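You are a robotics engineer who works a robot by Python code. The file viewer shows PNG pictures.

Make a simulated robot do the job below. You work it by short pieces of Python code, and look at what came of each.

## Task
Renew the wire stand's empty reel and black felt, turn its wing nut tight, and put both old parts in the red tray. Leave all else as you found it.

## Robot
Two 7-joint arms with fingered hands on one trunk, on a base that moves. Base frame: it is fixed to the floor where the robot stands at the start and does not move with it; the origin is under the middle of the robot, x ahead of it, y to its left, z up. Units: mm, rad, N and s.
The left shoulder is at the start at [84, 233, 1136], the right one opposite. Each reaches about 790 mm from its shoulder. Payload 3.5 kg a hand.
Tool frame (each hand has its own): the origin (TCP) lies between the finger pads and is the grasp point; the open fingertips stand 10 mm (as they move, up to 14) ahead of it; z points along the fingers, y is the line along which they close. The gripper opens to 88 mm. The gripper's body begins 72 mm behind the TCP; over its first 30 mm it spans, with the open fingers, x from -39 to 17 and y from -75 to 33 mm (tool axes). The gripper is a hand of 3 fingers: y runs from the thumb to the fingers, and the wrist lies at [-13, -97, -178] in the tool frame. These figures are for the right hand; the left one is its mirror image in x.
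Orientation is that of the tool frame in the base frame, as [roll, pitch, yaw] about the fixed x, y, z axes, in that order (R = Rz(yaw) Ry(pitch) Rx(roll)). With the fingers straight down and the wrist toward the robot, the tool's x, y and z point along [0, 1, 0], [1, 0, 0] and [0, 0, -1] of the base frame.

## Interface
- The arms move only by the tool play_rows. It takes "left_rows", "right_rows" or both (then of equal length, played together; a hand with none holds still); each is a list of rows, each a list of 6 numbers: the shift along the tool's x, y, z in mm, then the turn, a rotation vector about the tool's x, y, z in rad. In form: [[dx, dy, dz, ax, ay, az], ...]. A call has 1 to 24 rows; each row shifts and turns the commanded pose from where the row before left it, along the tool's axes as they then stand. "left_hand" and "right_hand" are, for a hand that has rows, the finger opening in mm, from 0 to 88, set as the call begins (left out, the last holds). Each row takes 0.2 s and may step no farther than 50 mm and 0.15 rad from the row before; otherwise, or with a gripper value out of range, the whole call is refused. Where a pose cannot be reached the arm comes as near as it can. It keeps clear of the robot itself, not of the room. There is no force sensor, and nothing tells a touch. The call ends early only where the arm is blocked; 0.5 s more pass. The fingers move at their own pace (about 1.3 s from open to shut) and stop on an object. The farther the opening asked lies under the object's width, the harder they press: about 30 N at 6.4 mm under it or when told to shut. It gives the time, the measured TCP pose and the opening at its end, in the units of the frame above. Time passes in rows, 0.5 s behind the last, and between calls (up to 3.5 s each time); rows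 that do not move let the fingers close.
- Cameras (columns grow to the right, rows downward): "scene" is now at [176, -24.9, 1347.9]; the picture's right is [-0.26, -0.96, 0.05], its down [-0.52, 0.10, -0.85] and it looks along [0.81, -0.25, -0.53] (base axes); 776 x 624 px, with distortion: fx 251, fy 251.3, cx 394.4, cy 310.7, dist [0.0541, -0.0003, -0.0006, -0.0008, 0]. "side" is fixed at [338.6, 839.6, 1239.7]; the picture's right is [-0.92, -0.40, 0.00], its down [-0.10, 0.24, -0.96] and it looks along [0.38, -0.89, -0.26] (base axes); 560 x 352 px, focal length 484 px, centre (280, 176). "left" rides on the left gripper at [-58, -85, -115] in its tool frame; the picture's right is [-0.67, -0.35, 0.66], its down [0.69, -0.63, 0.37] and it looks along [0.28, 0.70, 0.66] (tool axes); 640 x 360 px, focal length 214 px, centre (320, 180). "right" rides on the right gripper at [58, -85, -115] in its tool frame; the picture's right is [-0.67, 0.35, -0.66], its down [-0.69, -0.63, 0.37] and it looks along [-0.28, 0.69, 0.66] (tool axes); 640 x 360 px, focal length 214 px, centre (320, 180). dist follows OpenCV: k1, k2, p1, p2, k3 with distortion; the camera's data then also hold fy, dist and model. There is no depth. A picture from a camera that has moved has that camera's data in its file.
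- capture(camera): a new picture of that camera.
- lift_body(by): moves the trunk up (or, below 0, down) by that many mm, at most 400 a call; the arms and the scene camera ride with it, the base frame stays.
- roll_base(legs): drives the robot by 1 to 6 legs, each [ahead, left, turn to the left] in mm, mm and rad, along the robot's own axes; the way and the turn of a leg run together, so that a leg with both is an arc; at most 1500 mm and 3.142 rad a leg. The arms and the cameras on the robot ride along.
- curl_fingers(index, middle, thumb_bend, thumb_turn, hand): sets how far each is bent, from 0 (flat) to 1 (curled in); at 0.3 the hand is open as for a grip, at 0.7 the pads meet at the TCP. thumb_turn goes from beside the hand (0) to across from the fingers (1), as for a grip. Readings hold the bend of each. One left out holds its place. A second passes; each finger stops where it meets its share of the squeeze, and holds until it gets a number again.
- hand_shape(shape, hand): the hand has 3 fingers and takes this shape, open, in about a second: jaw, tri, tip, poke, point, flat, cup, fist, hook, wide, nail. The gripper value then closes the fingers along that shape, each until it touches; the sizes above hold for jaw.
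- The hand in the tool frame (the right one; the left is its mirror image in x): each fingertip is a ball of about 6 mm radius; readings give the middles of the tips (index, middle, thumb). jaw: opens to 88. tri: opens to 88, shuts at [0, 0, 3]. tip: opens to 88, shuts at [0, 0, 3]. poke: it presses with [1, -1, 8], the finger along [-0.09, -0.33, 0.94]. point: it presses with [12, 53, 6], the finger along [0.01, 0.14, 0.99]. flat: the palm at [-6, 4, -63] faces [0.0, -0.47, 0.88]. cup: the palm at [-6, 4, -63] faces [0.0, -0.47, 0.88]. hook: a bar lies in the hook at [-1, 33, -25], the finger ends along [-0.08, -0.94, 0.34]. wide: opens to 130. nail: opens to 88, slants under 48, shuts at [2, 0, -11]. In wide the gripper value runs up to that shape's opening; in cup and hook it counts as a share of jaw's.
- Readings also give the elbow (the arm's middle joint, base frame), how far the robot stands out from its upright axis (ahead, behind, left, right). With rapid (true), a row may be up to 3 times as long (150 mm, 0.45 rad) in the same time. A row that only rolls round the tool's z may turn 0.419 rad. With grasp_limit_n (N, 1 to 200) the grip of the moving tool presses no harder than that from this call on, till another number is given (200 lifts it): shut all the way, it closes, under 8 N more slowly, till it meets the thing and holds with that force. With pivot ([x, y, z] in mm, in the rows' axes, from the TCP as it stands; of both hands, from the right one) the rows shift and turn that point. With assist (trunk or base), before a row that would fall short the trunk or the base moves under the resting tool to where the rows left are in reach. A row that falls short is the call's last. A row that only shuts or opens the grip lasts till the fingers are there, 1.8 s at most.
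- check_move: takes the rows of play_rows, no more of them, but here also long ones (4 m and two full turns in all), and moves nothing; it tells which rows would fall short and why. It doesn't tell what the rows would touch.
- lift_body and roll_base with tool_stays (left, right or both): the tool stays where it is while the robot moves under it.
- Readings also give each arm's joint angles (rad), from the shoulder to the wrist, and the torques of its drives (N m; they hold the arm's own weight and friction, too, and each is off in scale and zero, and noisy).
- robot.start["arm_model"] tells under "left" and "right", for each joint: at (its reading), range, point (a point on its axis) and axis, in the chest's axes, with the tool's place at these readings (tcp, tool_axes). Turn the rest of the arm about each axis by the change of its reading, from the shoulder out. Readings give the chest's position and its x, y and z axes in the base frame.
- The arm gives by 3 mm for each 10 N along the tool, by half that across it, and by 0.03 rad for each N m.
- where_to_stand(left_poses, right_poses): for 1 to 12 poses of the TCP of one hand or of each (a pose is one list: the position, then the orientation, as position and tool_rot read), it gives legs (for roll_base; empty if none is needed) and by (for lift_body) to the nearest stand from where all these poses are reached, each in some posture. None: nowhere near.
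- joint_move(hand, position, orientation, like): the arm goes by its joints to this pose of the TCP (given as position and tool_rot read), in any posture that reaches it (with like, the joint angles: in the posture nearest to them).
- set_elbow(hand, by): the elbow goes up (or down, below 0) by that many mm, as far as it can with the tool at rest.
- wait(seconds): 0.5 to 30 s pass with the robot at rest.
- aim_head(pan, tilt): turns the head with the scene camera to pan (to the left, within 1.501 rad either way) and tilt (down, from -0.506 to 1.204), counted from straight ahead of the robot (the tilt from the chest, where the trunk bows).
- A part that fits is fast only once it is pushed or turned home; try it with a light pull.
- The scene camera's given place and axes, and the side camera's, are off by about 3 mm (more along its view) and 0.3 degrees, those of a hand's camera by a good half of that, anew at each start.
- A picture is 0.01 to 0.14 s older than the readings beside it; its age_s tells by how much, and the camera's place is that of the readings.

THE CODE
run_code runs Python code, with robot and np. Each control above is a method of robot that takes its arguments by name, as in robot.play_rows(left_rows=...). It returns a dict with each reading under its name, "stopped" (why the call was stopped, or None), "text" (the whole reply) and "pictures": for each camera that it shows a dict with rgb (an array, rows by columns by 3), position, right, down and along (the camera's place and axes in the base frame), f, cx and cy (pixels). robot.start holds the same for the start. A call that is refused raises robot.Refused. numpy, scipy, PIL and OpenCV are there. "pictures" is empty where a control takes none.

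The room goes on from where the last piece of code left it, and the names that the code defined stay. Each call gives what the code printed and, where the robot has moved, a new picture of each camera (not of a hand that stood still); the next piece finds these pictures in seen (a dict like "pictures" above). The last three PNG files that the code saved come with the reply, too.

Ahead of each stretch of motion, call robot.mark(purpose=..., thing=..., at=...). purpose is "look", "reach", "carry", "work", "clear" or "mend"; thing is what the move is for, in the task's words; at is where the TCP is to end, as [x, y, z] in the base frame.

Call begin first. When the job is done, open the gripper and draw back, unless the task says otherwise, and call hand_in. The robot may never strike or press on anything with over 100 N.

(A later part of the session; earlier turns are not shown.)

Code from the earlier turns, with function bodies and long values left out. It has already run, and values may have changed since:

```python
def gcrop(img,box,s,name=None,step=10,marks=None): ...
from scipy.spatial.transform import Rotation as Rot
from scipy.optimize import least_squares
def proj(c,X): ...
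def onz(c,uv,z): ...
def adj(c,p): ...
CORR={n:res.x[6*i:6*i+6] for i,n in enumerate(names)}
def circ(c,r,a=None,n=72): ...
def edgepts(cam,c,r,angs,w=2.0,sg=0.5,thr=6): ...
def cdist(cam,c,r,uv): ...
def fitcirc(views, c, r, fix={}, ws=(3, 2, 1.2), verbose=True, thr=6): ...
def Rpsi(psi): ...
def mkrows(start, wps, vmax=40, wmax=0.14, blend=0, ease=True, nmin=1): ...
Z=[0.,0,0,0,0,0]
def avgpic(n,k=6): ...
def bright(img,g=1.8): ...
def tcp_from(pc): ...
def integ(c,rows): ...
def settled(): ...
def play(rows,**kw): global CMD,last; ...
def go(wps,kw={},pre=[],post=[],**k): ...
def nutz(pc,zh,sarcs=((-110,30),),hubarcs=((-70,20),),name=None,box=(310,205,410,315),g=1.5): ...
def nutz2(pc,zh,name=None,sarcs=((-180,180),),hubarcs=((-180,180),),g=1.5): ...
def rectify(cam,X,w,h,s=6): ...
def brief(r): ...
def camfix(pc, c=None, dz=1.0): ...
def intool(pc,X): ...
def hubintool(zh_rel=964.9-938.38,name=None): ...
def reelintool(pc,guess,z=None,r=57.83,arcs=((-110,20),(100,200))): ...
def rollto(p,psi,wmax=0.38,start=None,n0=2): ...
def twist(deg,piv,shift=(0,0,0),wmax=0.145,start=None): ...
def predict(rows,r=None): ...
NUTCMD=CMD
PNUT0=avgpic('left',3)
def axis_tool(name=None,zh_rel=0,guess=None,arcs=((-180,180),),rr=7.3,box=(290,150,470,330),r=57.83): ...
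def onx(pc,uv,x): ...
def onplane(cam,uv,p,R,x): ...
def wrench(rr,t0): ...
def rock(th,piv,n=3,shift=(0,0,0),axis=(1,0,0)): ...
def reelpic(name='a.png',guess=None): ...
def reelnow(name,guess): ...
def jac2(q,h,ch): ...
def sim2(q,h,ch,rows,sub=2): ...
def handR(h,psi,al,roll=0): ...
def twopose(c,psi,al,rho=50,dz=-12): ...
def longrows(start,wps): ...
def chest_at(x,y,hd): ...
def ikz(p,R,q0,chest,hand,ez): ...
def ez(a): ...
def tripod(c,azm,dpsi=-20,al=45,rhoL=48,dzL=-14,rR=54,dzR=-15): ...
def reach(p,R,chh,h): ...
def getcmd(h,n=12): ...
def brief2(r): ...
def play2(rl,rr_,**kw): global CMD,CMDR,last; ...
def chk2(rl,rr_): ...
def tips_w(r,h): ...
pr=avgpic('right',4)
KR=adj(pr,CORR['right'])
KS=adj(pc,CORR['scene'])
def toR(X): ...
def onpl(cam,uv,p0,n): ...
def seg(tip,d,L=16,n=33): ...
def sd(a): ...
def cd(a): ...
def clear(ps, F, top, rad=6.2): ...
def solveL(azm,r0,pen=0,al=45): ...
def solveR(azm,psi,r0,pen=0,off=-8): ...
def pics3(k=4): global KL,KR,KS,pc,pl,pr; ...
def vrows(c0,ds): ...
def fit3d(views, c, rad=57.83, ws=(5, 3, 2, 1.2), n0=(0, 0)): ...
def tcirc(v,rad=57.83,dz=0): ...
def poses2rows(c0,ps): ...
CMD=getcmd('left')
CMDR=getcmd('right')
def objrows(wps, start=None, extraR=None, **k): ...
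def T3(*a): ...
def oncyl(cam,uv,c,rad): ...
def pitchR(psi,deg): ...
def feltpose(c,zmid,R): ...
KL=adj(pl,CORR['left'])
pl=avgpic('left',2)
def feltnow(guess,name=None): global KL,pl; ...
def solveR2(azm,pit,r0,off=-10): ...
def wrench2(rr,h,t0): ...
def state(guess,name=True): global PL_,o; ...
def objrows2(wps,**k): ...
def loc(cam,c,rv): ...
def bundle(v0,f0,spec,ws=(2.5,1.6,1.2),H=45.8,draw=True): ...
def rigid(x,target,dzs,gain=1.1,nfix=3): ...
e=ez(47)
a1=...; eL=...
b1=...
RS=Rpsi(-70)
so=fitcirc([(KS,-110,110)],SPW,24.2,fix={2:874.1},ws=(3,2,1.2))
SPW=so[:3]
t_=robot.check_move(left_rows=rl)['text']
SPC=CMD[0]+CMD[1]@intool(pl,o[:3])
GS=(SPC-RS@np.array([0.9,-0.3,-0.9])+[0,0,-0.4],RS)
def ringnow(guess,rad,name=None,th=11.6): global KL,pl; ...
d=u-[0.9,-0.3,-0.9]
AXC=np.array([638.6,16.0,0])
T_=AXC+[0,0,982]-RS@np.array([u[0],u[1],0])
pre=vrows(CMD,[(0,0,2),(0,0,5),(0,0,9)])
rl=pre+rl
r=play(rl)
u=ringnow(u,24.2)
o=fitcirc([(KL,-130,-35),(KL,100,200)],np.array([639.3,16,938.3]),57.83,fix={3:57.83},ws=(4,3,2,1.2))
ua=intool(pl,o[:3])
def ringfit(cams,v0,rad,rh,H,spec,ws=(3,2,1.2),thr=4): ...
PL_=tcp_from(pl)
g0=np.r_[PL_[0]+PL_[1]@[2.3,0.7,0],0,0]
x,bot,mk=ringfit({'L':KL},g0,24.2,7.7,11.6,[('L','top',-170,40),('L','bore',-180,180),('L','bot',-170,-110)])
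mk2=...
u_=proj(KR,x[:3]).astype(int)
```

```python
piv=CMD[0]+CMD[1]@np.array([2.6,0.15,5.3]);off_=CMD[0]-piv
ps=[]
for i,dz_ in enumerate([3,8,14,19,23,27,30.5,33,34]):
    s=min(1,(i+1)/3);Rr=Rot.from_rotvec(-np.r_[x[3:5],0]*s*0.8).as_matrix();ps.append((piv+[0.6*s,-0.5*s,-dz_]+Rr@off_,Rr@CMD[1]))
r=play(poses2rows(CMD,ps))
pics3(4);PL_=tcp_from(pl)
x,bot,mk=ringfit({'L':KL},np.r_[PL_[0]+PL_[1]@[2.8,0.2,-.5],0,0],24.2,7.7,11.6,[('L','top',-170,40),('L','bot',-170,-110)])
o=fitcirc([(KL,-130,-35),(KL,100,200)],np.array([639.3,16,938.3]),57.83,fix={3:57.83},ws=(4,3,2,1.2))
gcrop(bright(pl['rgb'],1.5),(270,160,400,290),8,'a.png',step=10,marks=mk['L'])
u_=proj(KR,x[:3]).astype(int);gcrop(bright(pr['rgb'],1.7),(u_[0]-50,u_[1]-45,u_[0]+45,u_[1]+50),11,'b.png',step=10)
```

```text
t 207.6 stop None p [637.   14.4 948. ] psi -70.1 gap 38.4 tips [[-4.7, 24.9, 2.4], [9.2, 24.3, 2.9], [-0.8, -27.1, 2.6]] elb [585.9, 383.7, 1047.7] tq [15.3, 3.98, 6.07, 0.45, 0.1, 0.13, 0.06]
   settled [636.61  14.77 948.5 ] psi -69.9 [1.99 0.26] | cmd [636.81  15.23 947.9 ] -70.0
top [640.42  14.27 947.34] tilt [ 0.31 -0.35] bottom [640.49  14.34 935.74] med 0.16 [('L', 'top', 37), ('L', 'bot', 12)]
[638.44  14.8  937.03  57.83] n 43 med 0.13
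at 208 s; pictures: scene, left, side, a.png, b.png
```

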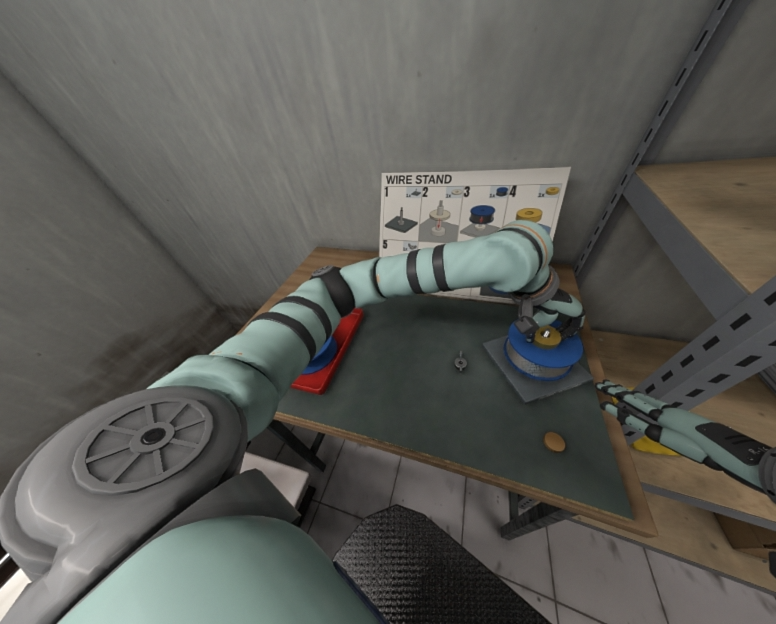

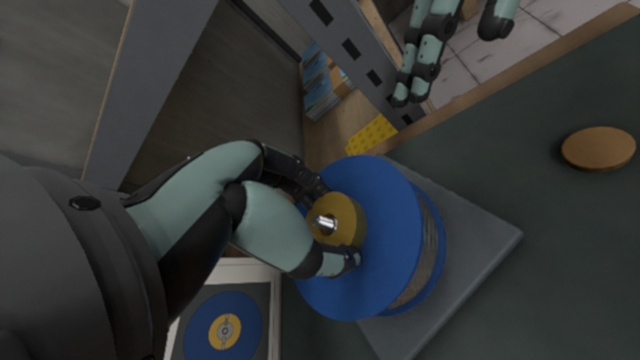

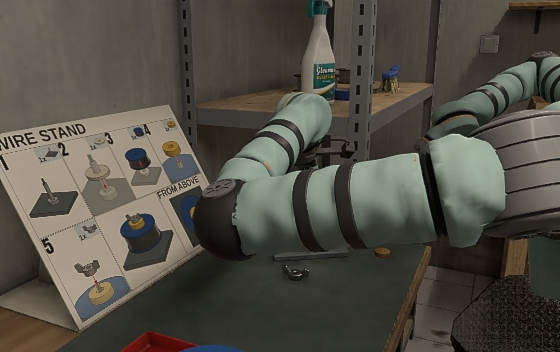

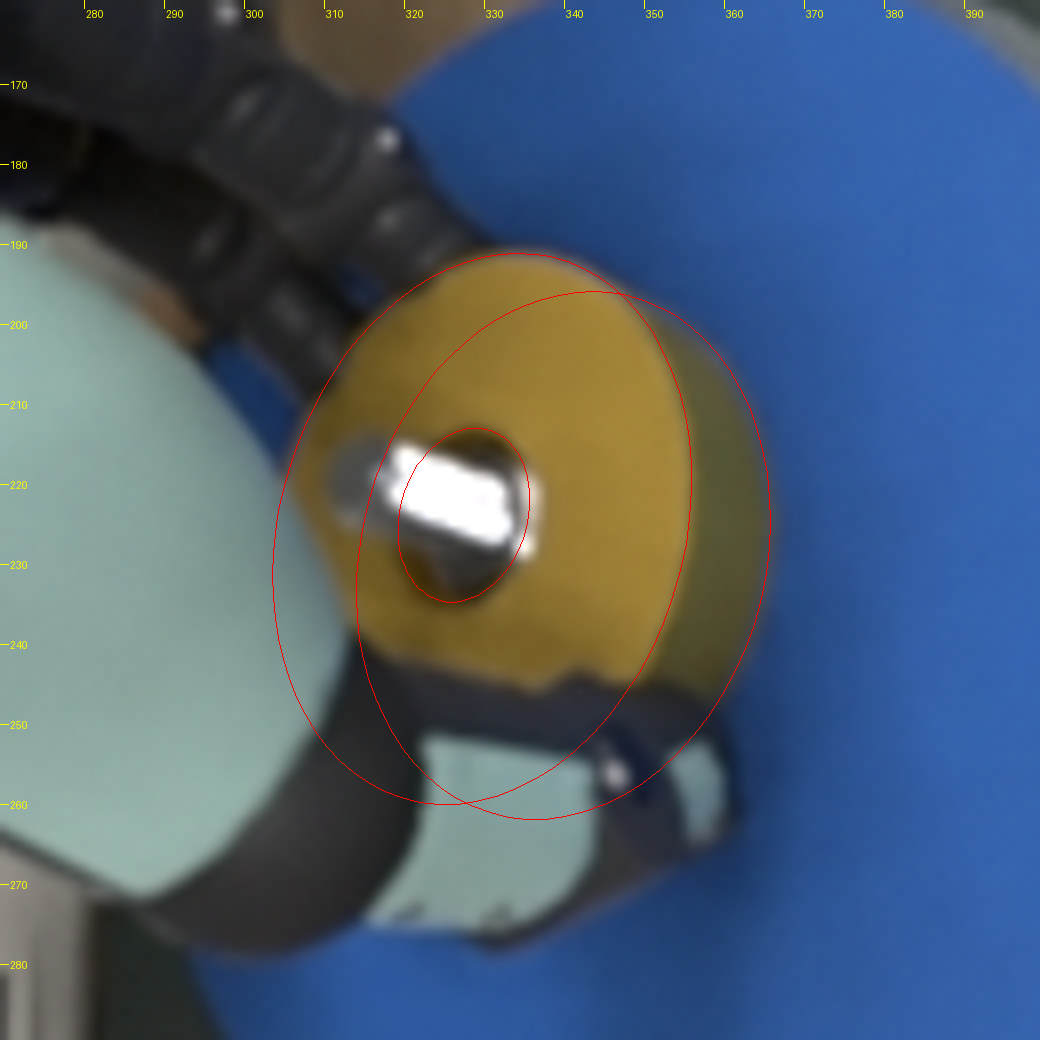

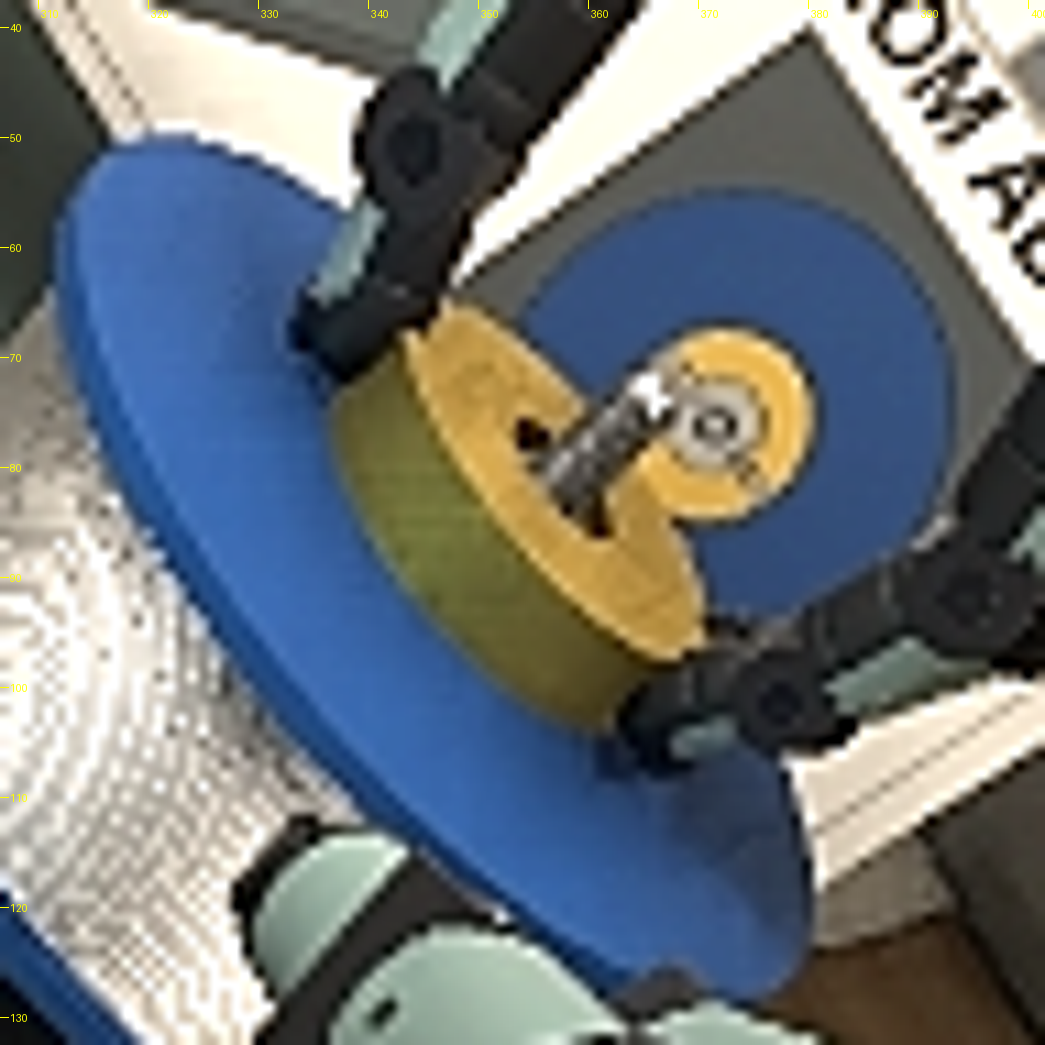

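```python
robot.mark(purpose='clear',thing='spacer',at=[637.,15.,988.])
r=go([(CMD[0]+[0,0,40],Rpsi(-70))],pre=[Z,Z,Z],kw=dict(left_hand=62),vmax=20)
pics3(4)
o=fitcirc([(KL,-130,-35),(KL,100,200)],np.array([639.3,16,938.3]),57.83,fix={3:57.83},ws=(4,3,2,1.2))
so=fitcirc([(KL,-170,40)],o[:3]+[0,0,11.6],24.2,fix={3:24.2},ws=(3,2,1.2))
gcrop(bright(pl['rgb'],1.5),(290,160,460,330),6,'a.png',step=10,marks=[proj(KL,circ(so,24.2)),proj(KL,circ(o,57.83))])
print(NUTCMD)
RNu=Rpsi(-80);NW=np.array([600.3,150.3,872.1])
print('nut by scene cam',onz(KS,(460.9,361.9),872.1))
GNu=(NW-RNu@np.array([1.0,-0.6,-1.0]),RNu)
rl,e1=mkrows(CMD,[(np.array([622,85,975.]),Rpsi(-74)),(GNu[0]+[2,-6,60],RNu),(GNu[0]+[0,0,26],RNu,1.6)],vmax=34,wmax=.12,blend=1.0)
print(np.array([integ(CMD,rl[:i+1])[0] for i in range(len(rl))]).round().T)
t_=robot.check_move(left_rows=rl)['text'];print(len(rl),t_);predict(rl)
assert t_.startswith('every')
robot.mark(purpose='reach',thing='wing nut',at=[float(x) for x in GNu[0].round(0)])
r=play(rl,left_hand=38)
pics3(5)
gcrop(bright(pl['rgb'],1.8),(300,180,400,280),10,'b.png',step=10,marks=[proj(KL,circ(NW,12)),proj(KL,circ(NW,4))])
```

```text
6 rows
t 210.1 stop None p [638.   14.9 988.2] psi -69.9 gap 62.0 tips [[-6.8, 37.6, 3.6], [9.2, 37.2, 3.0], [-0.3, -37.9, 2.3]] elb [595.1, 386.1, 1078.8] tq [15.63, 4.8, 6.15, 0.41, 0.08, 0.06, 0.02]
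   settled [637.22  15.15 988.44] psi -69.9 [ 0.1  -0.19] | cmd [636.81  15.23 987.9 ] -70.0
[638.58  15.12 938.03  57.83] n 47 med 0.14
[639.6   15.38 949.53  24.2 ] n 53 med 0.04
(array([600. , 150. , 870.8]), array([[ 0.98,  0.17,  0.  ],
       [ 0.17, -0.98,  0.  ],
       [ 0.  ,  0.  , -1.  ]]))
nut by scene cam [603.25 151.22 872.1 ]
[[633. 626. 618. 610. 603. 600. 599.]
 [ 32.  64.  94. 120. 139. 148. 150.]
 [985. 978. 966. 948. 928. 908. 897.]]
7 every row is in reach
left fingertips at the last pose, as now bent (base frame): [[601.0, 112.0, 893.0], [616.0, 115.0, 894.0], [594.0, 187.0, 895.0]]
elbow z [1071. 1066. 1058. 1047. 1036. 1024. 1018.] end [ 531.  523. 1018.] 
 q end [ 0.88  1.04 -0.66  2.16  1.65 -1.37  0.44] min margin [1.63 1.17 1.76 0.36 1.13 1.3  2.19]
t 211.9 stop None p [601.1 148.9 896.8] psi -79.8 gap 38.5 tips [[-5.8, 25.3, 3.0], [9.1, 24.9, 2.7], [0.2, -24.8, 2.4]] elb [531.8, 526.2, 1019.7] tq [11.55, 7.26, 5.7, 0.63, 0.17, 0.11, 0.02]
   settled [600.54 149.42 897.24] psi -79.8 [ 0.15 -0.04] | cmd [599.42 149.54 897.1 ] -80.0
at 212 s; pictures: scene, left, side, a.png, b.png
```

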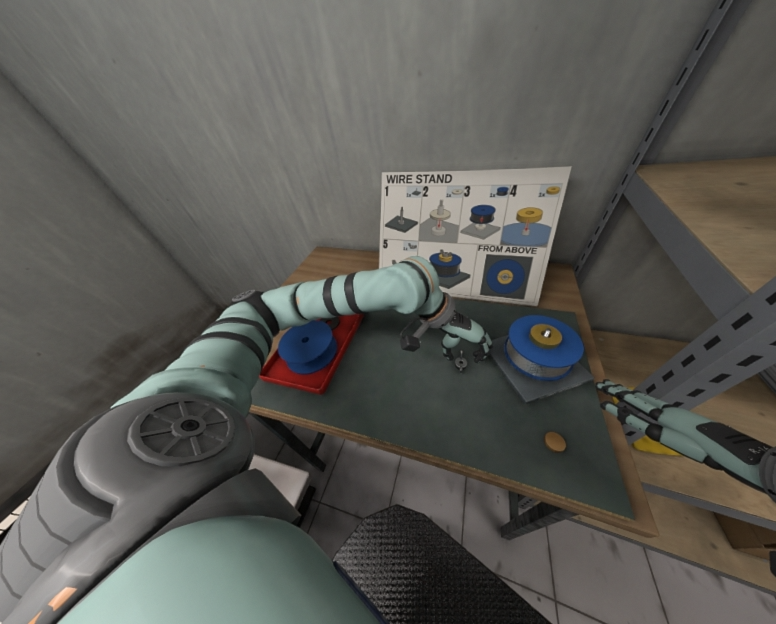

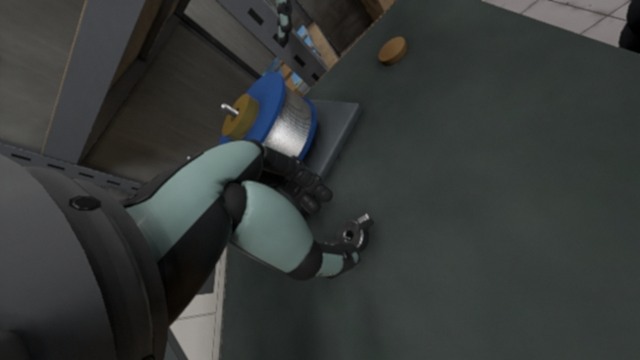

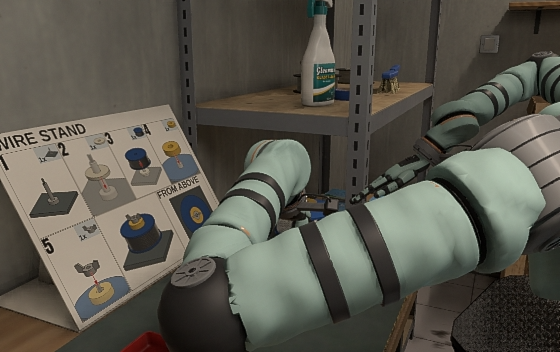

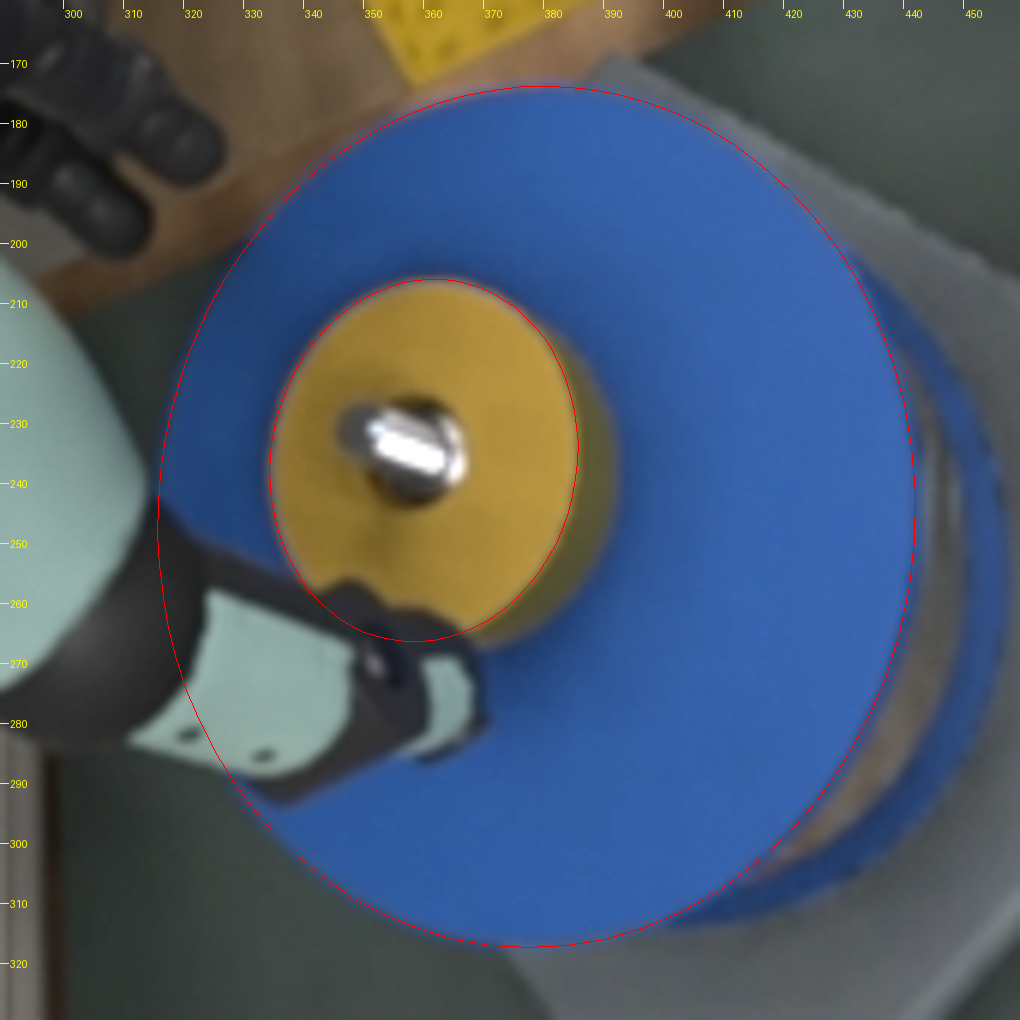

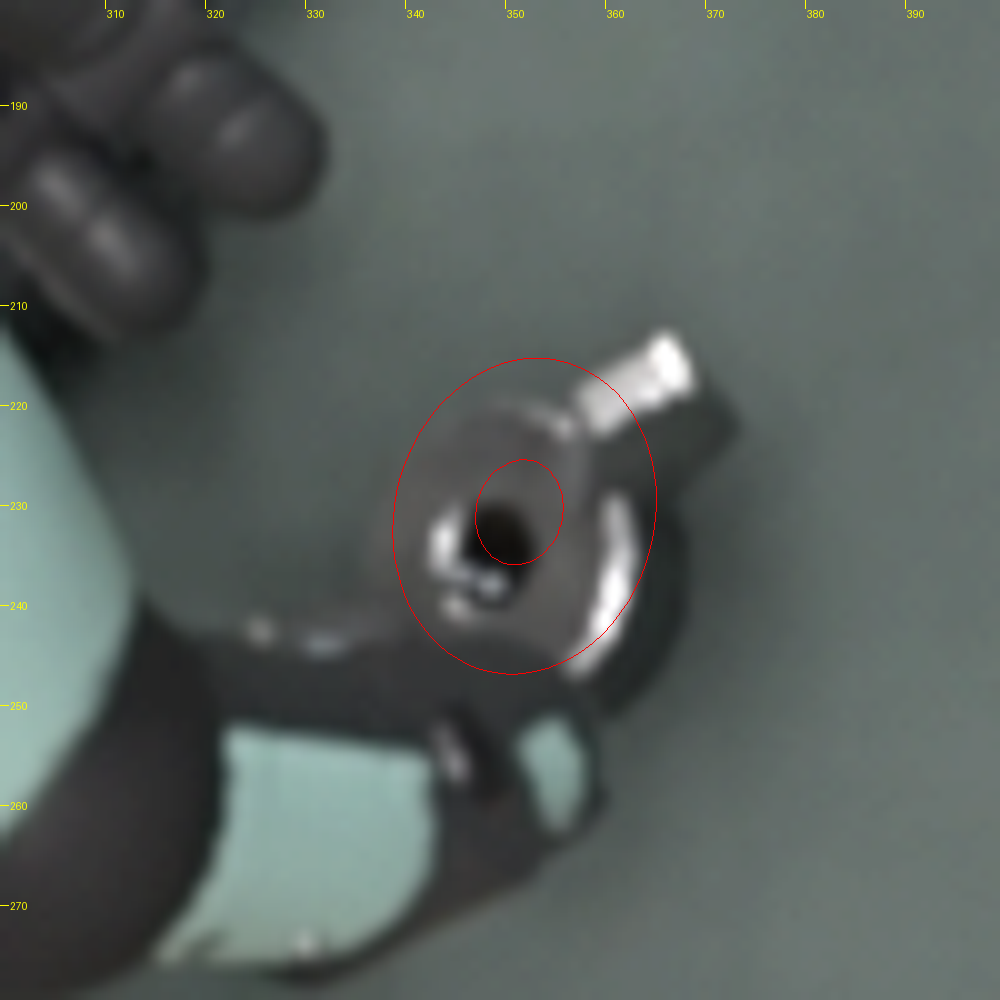

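```python
PL_=tcp_from(pl)
h0=onz(KL,(348.7,234.8),872.1);print('hole',h0)
hb=fitcirc([(KL,-180,180)],h0,11.9,fix={2:872.1,3:11.9},ws=(2,1.2),thr=3)
w1=onz(KL,(366.6,215.8),881.6);w2=onz(KL,(325.5,242.5),881.6);print(w1,w2,(w1+w2)/2,np.degrees(np.arctan2(*(w2-w1)[1::-1])),np.linalg.norm(w2-w1))
print('az from hole',np.degrees(np.arctan2(*(h0-w1)[1::-1])),np.linalg.norm((h0-w1)[:2]))
NC=CMD[0]+CMD[1]@intool(pl,hb[:3]);print('in cmd',NC)
im=gcrop(np.clip((pl['rgb'].astype(float)-25)*4,0,255).astype(np.uint8),(315,200,385,270),14,'a.png',step=10,marks=[proj(KL,circ(hb,11.9)),proj(KL,circ(hb,4.3)),proj(KL,circ(hb[:3]-[0,0,9.6],11.9))])
gcrop(bright(PNUT0['rgb'],1.8),(290,180,380,270),10,'b.png',step=10)
```

```text
hole [603.67 152.08 872.1 ]
[603.78 153.34 872.1   11.9 ] n 48 med 0.39
[580.25 151.4  881.6 ] [619.87 152.42 881.6 ] [600.06 151.91 881.6 ] 1.4784724949864931 39.63030060311669
az from hole 1.654492183130667 23.428397652615104
in cmd [602.61 153.47 871.96]
at 212 s; pictures: a.png, b.png
```

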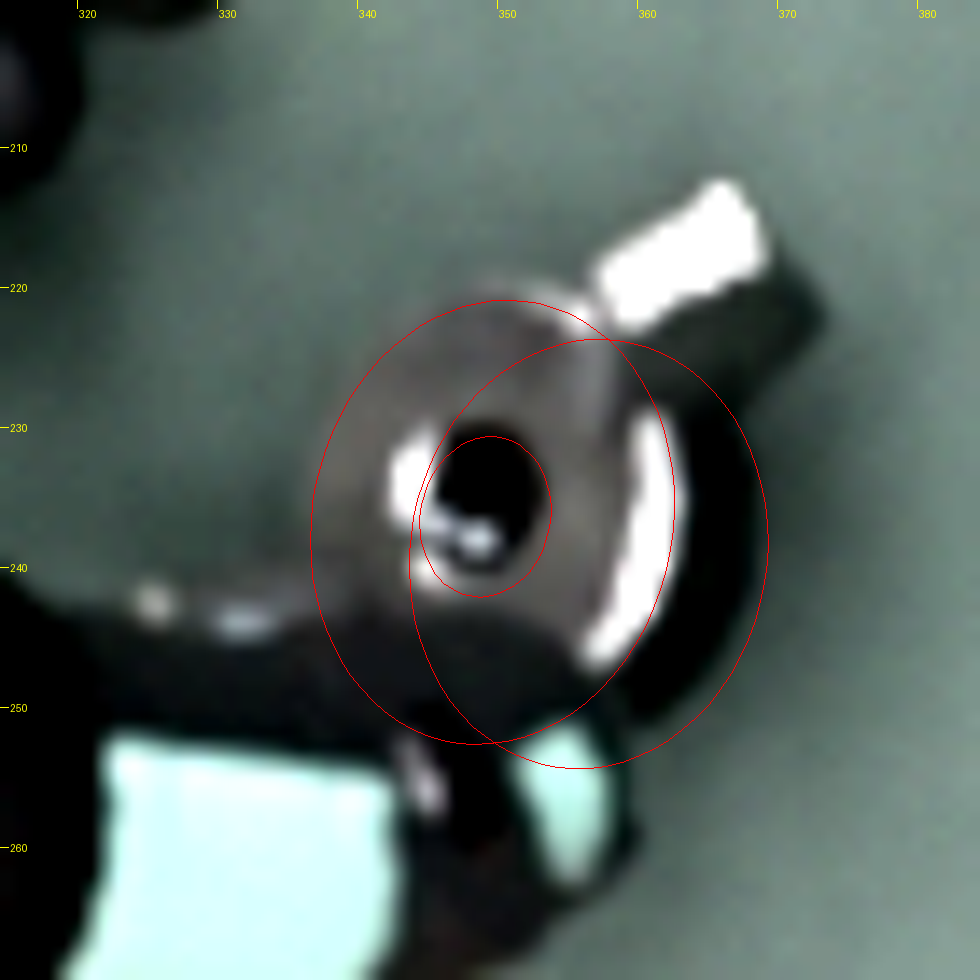

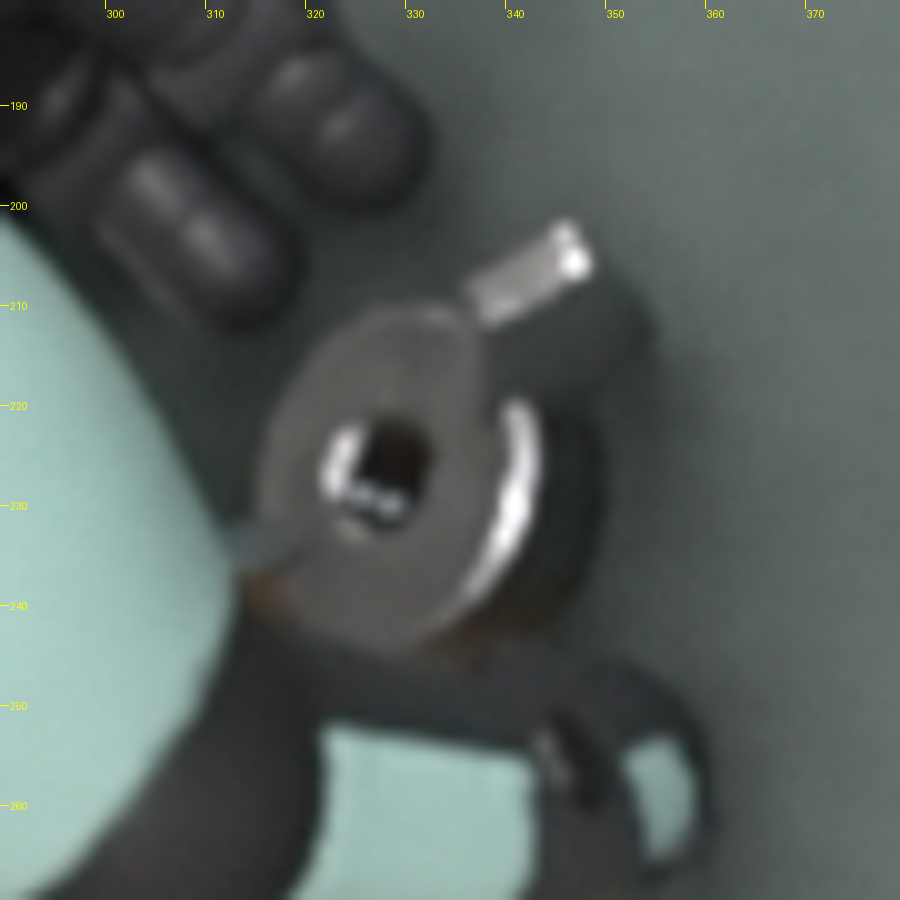

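```python
RNu=Rpsi(-87);GNu=(np.array([602.55,152.6,872.0])-RNu@np.array([1.0,-0.6,-1.4]),RNu)
robot.mark(purpose='reach',thing='wing nut',at=[float(x) for x in GNu[0].round(0)])
r=go([(GNu[0]+[0,0,10],RNu),(GNu[0],RNu,1.5)],vmax=9,wmax=.08)
def nutnow(guess,name='a.png',zfix=None,k=5):
    global pl,KL,PL_
    pl=avgpic('left',k);KL=adj(pl,CORR['left']);PL_=tcp_from(pl);g=PL_[0]+PL_[1]@np.array(guess,float)
    if zfix is not None:g[2]=zfix
    hb=fitcirc([(KL,-150,-110),(KL,-80,20),(KL,100,200)],g,11.9,fix={2:g[2],3:11.9},ws=(2.5,1.5,1.2),thr=3,verbose=False)
    u=intool(pl,hb[:3]);print('hub top in tool',u,'px',proj(KL,hb[:3]))
    gcrop(np.clip((pl['rgb'].astype(float)-20)*3,0,255).astype(np.uint8),(290,180,380,270),11,name,step=10,marks=[proj(KL,circ(hb,11.9)),proj(KL,circ(hb,4.3)),proj(KL,circ(hb[:3]-[0,0,9.6],11.9))])
    return u
u=nutnow((1,-.6,-1.4),zfix=872.1)
```

```text
5 rows
t 213.2 stop None p [601.4 152.8 870.6] psi -87.2 gap 38.6 tips [[-5.8, 25.3, 3.0], [9.1, 24.9, 2.7], [0.2, -24.8, 2.4]] elb [525.0, 526.8, 1004.5] tq [10.06, 7.0, 5.19, 1.06, 0.16, 0.04, 0.02]
   settled [599.74 152.59 873.2 ] psi -87.1 [-0.08 -0.06] | cmd [601.58 151.95 870.6 ] -87.0
hub top in tool [1.59 0.31 1.1 ] px [329.57 223.66]
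at 213 s; pictures: scene, left, side, a.png
```

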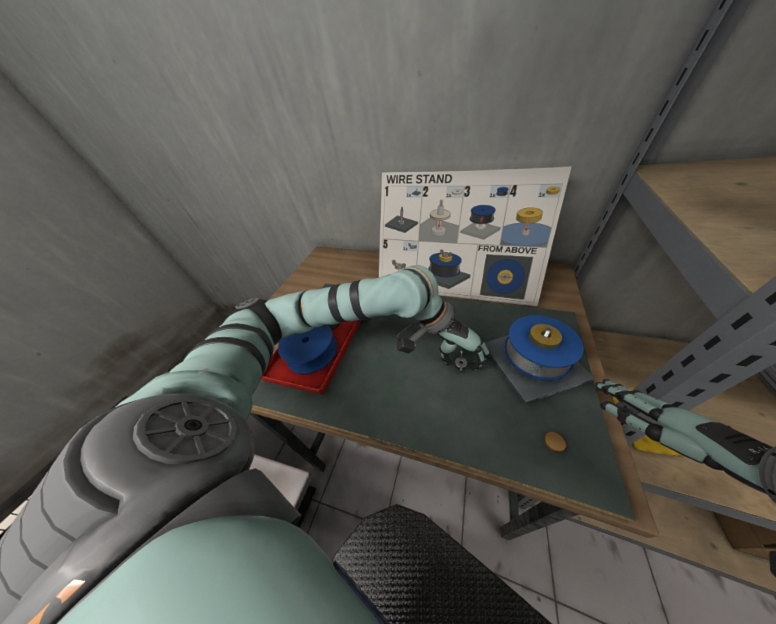

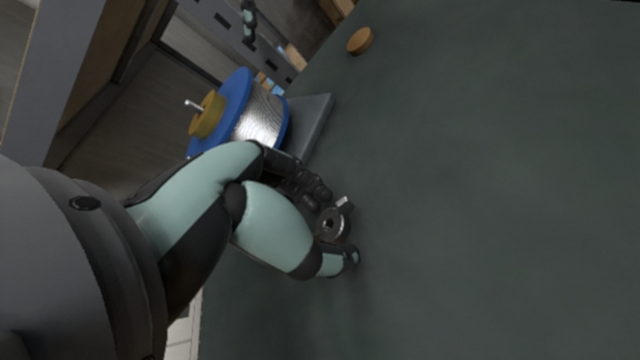

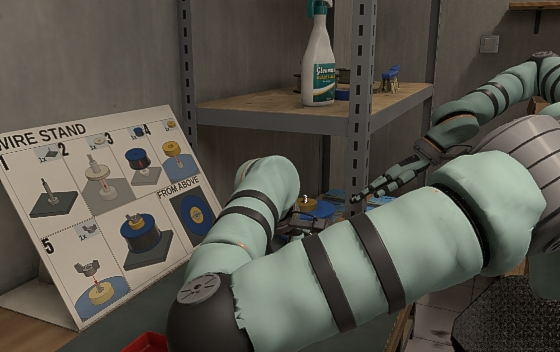

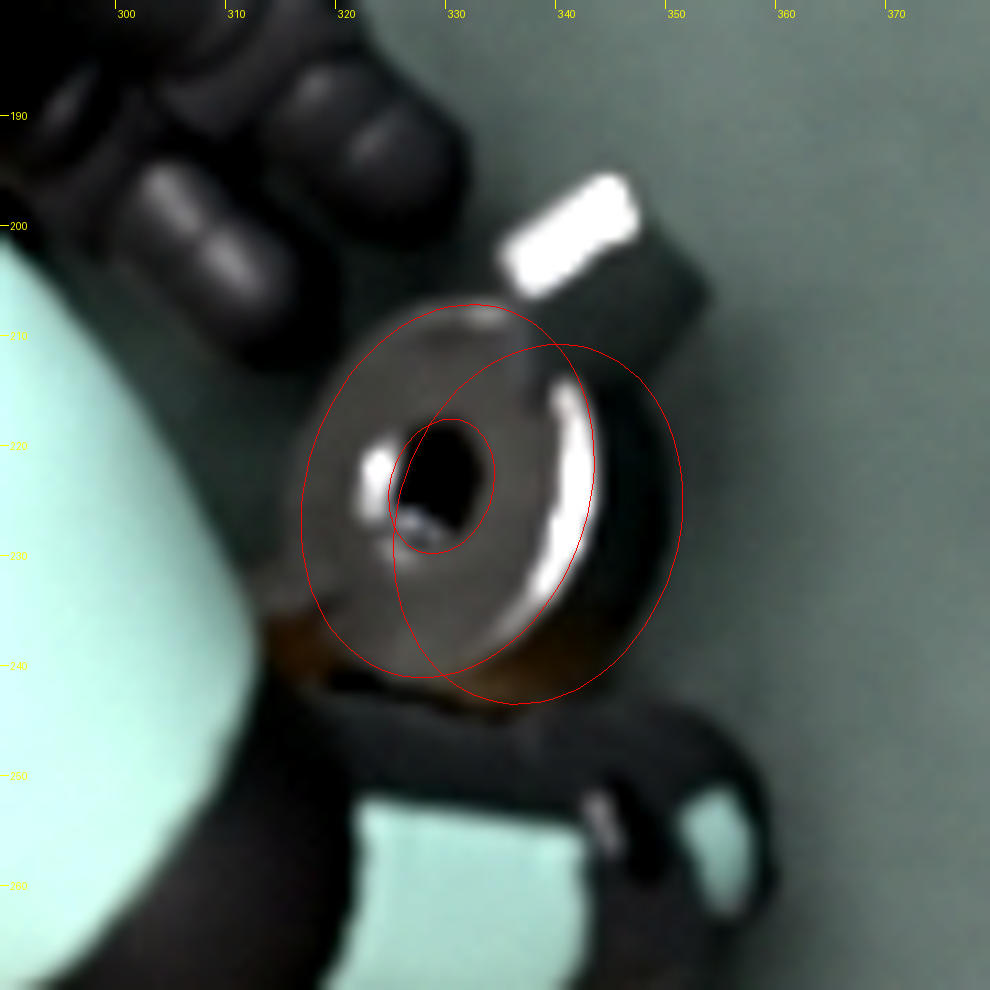

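```python
r=play([[0,-0.3,0.4,0,0,0]]+[Z]*5,left_hand=0,grasp_limit_n=7)
u=nutnow((1,-.6,-1.2),'a.png')
robot.mark(purpose='carry',thing='wing nut',at=[638.,15.,967.])
r=play(vrows(CMD,[(0,0,1.5),(0,0,3),(0,0,5),(0,0,6)]))
u=nutnow((1,-.6,-1.2),'b.png')
```

```text
t 215.1 stop None p [601.  151.9 871.8] psi -87.2 gap 18.7 tips [[-4.8, 12.6, 4.1], [10.4, 12.5, 2.8], [0.1, -16.9, 1.3]] elb [528.7, 522.9, 1002.7] tq [9.88, 7.57, 4.04, 0.75, -0.02, -0.38, 0.0]
   settled [600.55 153.14 871.01] psi -87.1 [-0.16 -0.13] | cmd [601.57 152.25 870.2 ] -87.0
hub top in tool [ 0.26 -1.69 -1.2 ] px [329.89 223.93]
t 216.4 stop None p [601.4 151.8 887.2] psi -87.2 gap 17.5 tips [[-5.3, 11.9, 3.0], [9.0, 11.5, 3.8], [-0.3, -18.1, 1.6]] elb [528.7, 521.3, 1011.1] tq [11.62, 7.0, 5.67, 1.13, 0.12, 0.19, 0.02]
   settled [601.6  153.08 885.29] psi -87.2 [-0.1   0.07] | cmd [601.57 152.25 885.7 ] -87.0
hub top in tool [ 0.6  -2.53 -1.2 ] px [330.02 225.19]
at 216 s; pictures: scene, left, side, a.png, b.png
```

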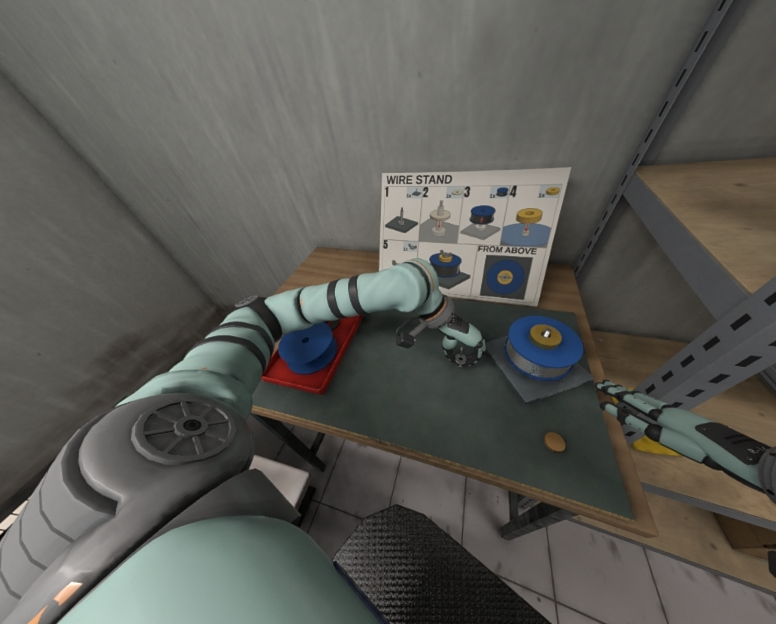

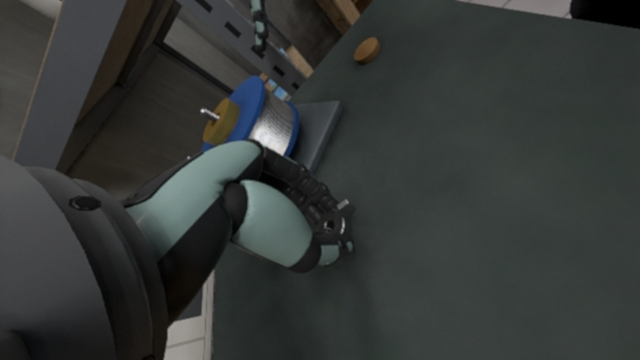

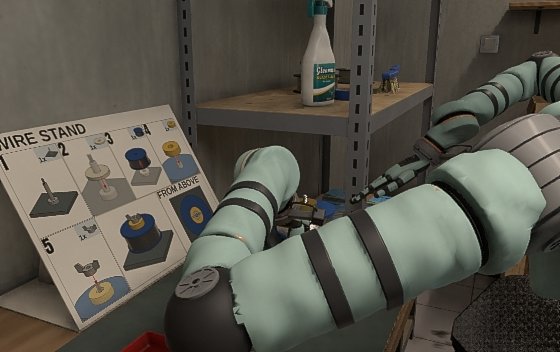

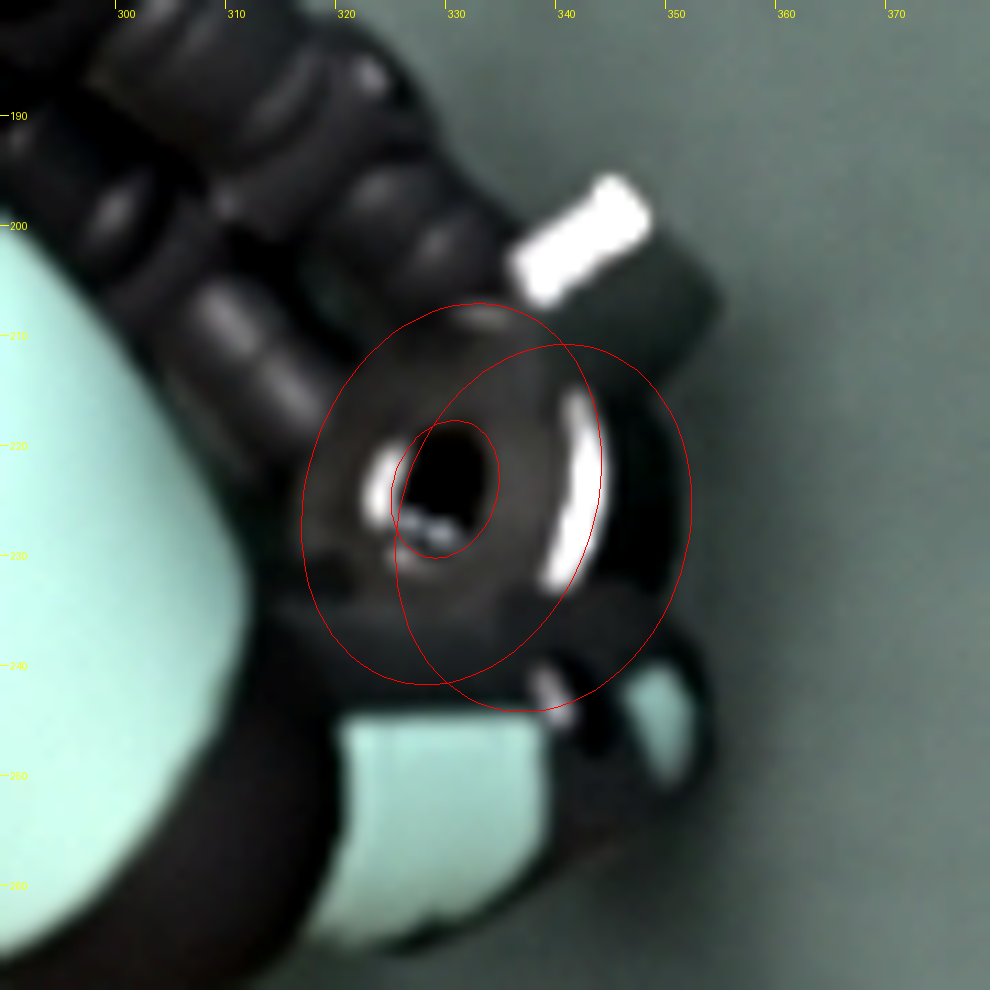

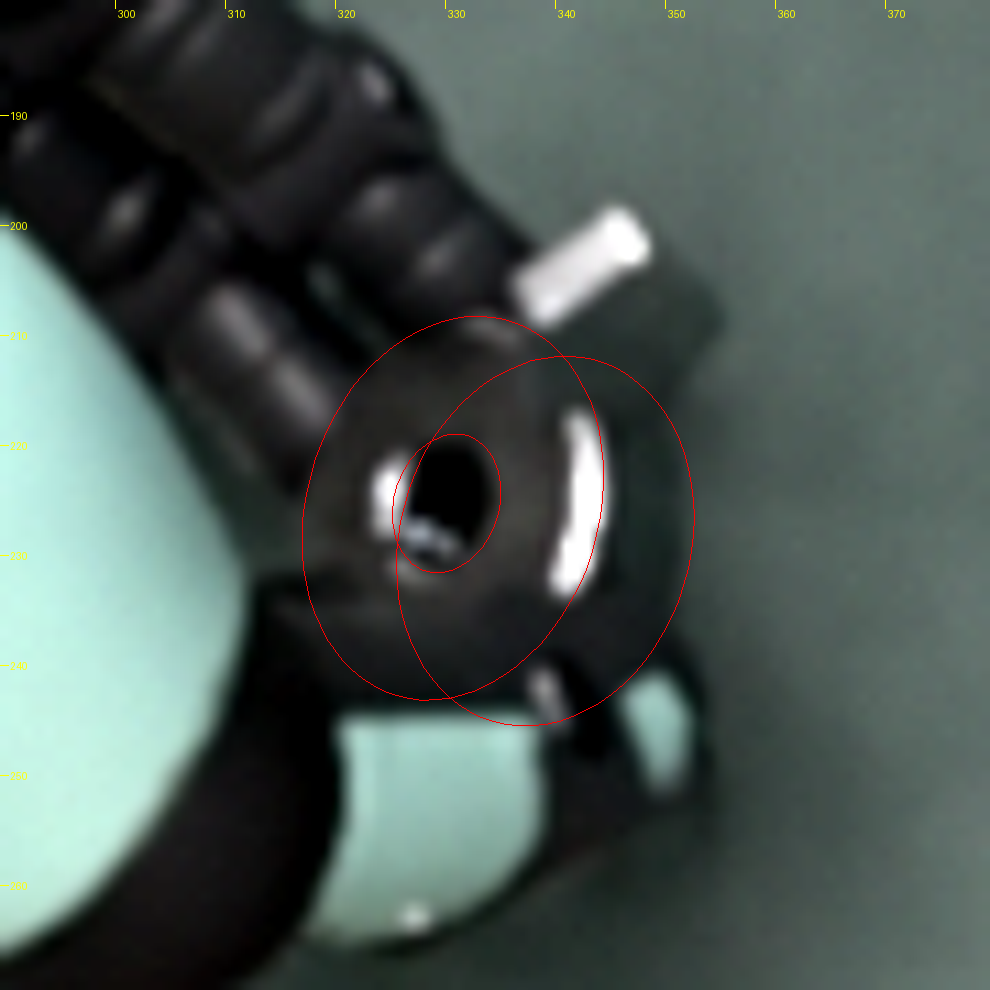

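```python
RP=Rpsi(-62);HUB=np.array([0.8,-2.3,-1.0]);AXC=np.array([638.3,15.2,0])
T_=AXC+[0,0,977.5]-RP@np.array([HUB[0],HUB[1],0])
rl,e1=mkrows(CMD,[(CMD[0]+[4,-10,50],Rpsi(-84)),(np.array([626,70,990.]),Rpsi(-70)),(T_+[0,0,12],RP),(T_,RP,2)],vmax=24,wmax=.08,blend=1.0)
print(np.array([integ(CMD,rl[:i+1])[0] for i in range(len(rl))]).round().T)
assert robot.check_move(left_rows=rl)['text'].startswith('every')
robot.mark(purpose='carry',thing='wing nut',at=[638.,15.,966.])
r=play(rl)
u=nutnow(HUB,'a.png');pics3(8)
def axisnow():
    global o,so
    o=fitcirc([(KL,-130,-35),(KL,100,200)],np.array([638.6,15.2,938.]),57.83,fix={3:57.83},ws=(4,3,2,1.2),verbose=False)
    ua=intool(pl,o[:3]);print('reel axis in tool',ua,'world',o[:3],'cmd',CMD[0]+CMD[1]@ua);return ua
ua=axisnow()
u_=proj(KR,np.array([638.6,15.2,967])).astype(int);gcrop(bright(pr['rgb'],1.7),(u_[0]-32,u_[1]-32,u_[0]+32,u_[1]+32),16,'b.png',step=10)
gcrop(bright(pl['rgb'],1.8),(290,170,410,290),8,'c.png',step=10,marks=[proj(KL,circ(o[:3]+[0,0,11.6],24.2))])
```

```text
[[602. 604. 607. 612. 617. 622. 627. 632. 636. 639. 639.]
 [150. 145. 136. 120. 103.  85.  66.  45.  25.  13.  13.]
 [897. 919. 937. 952. 965. 978. 987. 990. 988. 983. 978.]]
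t 219.0 stop None p [639.1  11.5 978.2] psi -62.1 gap 17.1 tips [[-6.3, 11.3, 2.3], [8.6, 13.0, 2.8], [-0.6, -17.5, 2.1]] elb [592.6, 379.7, 1075.3] tq [14.83, 4.17, 6.57, 0.17, -0.15, 0.2, -0.03]
   settled [637.88  12.63 978.25] psi -62.0 [-0.31  0.08] | cmd [638.67  12.79 977.5 ] -62.0
hub top in tool [ 0.75 -2.61 -1.  ] px [330.09 225.49]
reel axis in tool [ 1.92 -2.22 40.43] world [638.32  15.55 937.82] cmd [639.33  15.66 937.07]
at 219 s; pictures: scene, left, side, a.png, b.png, c.png
```

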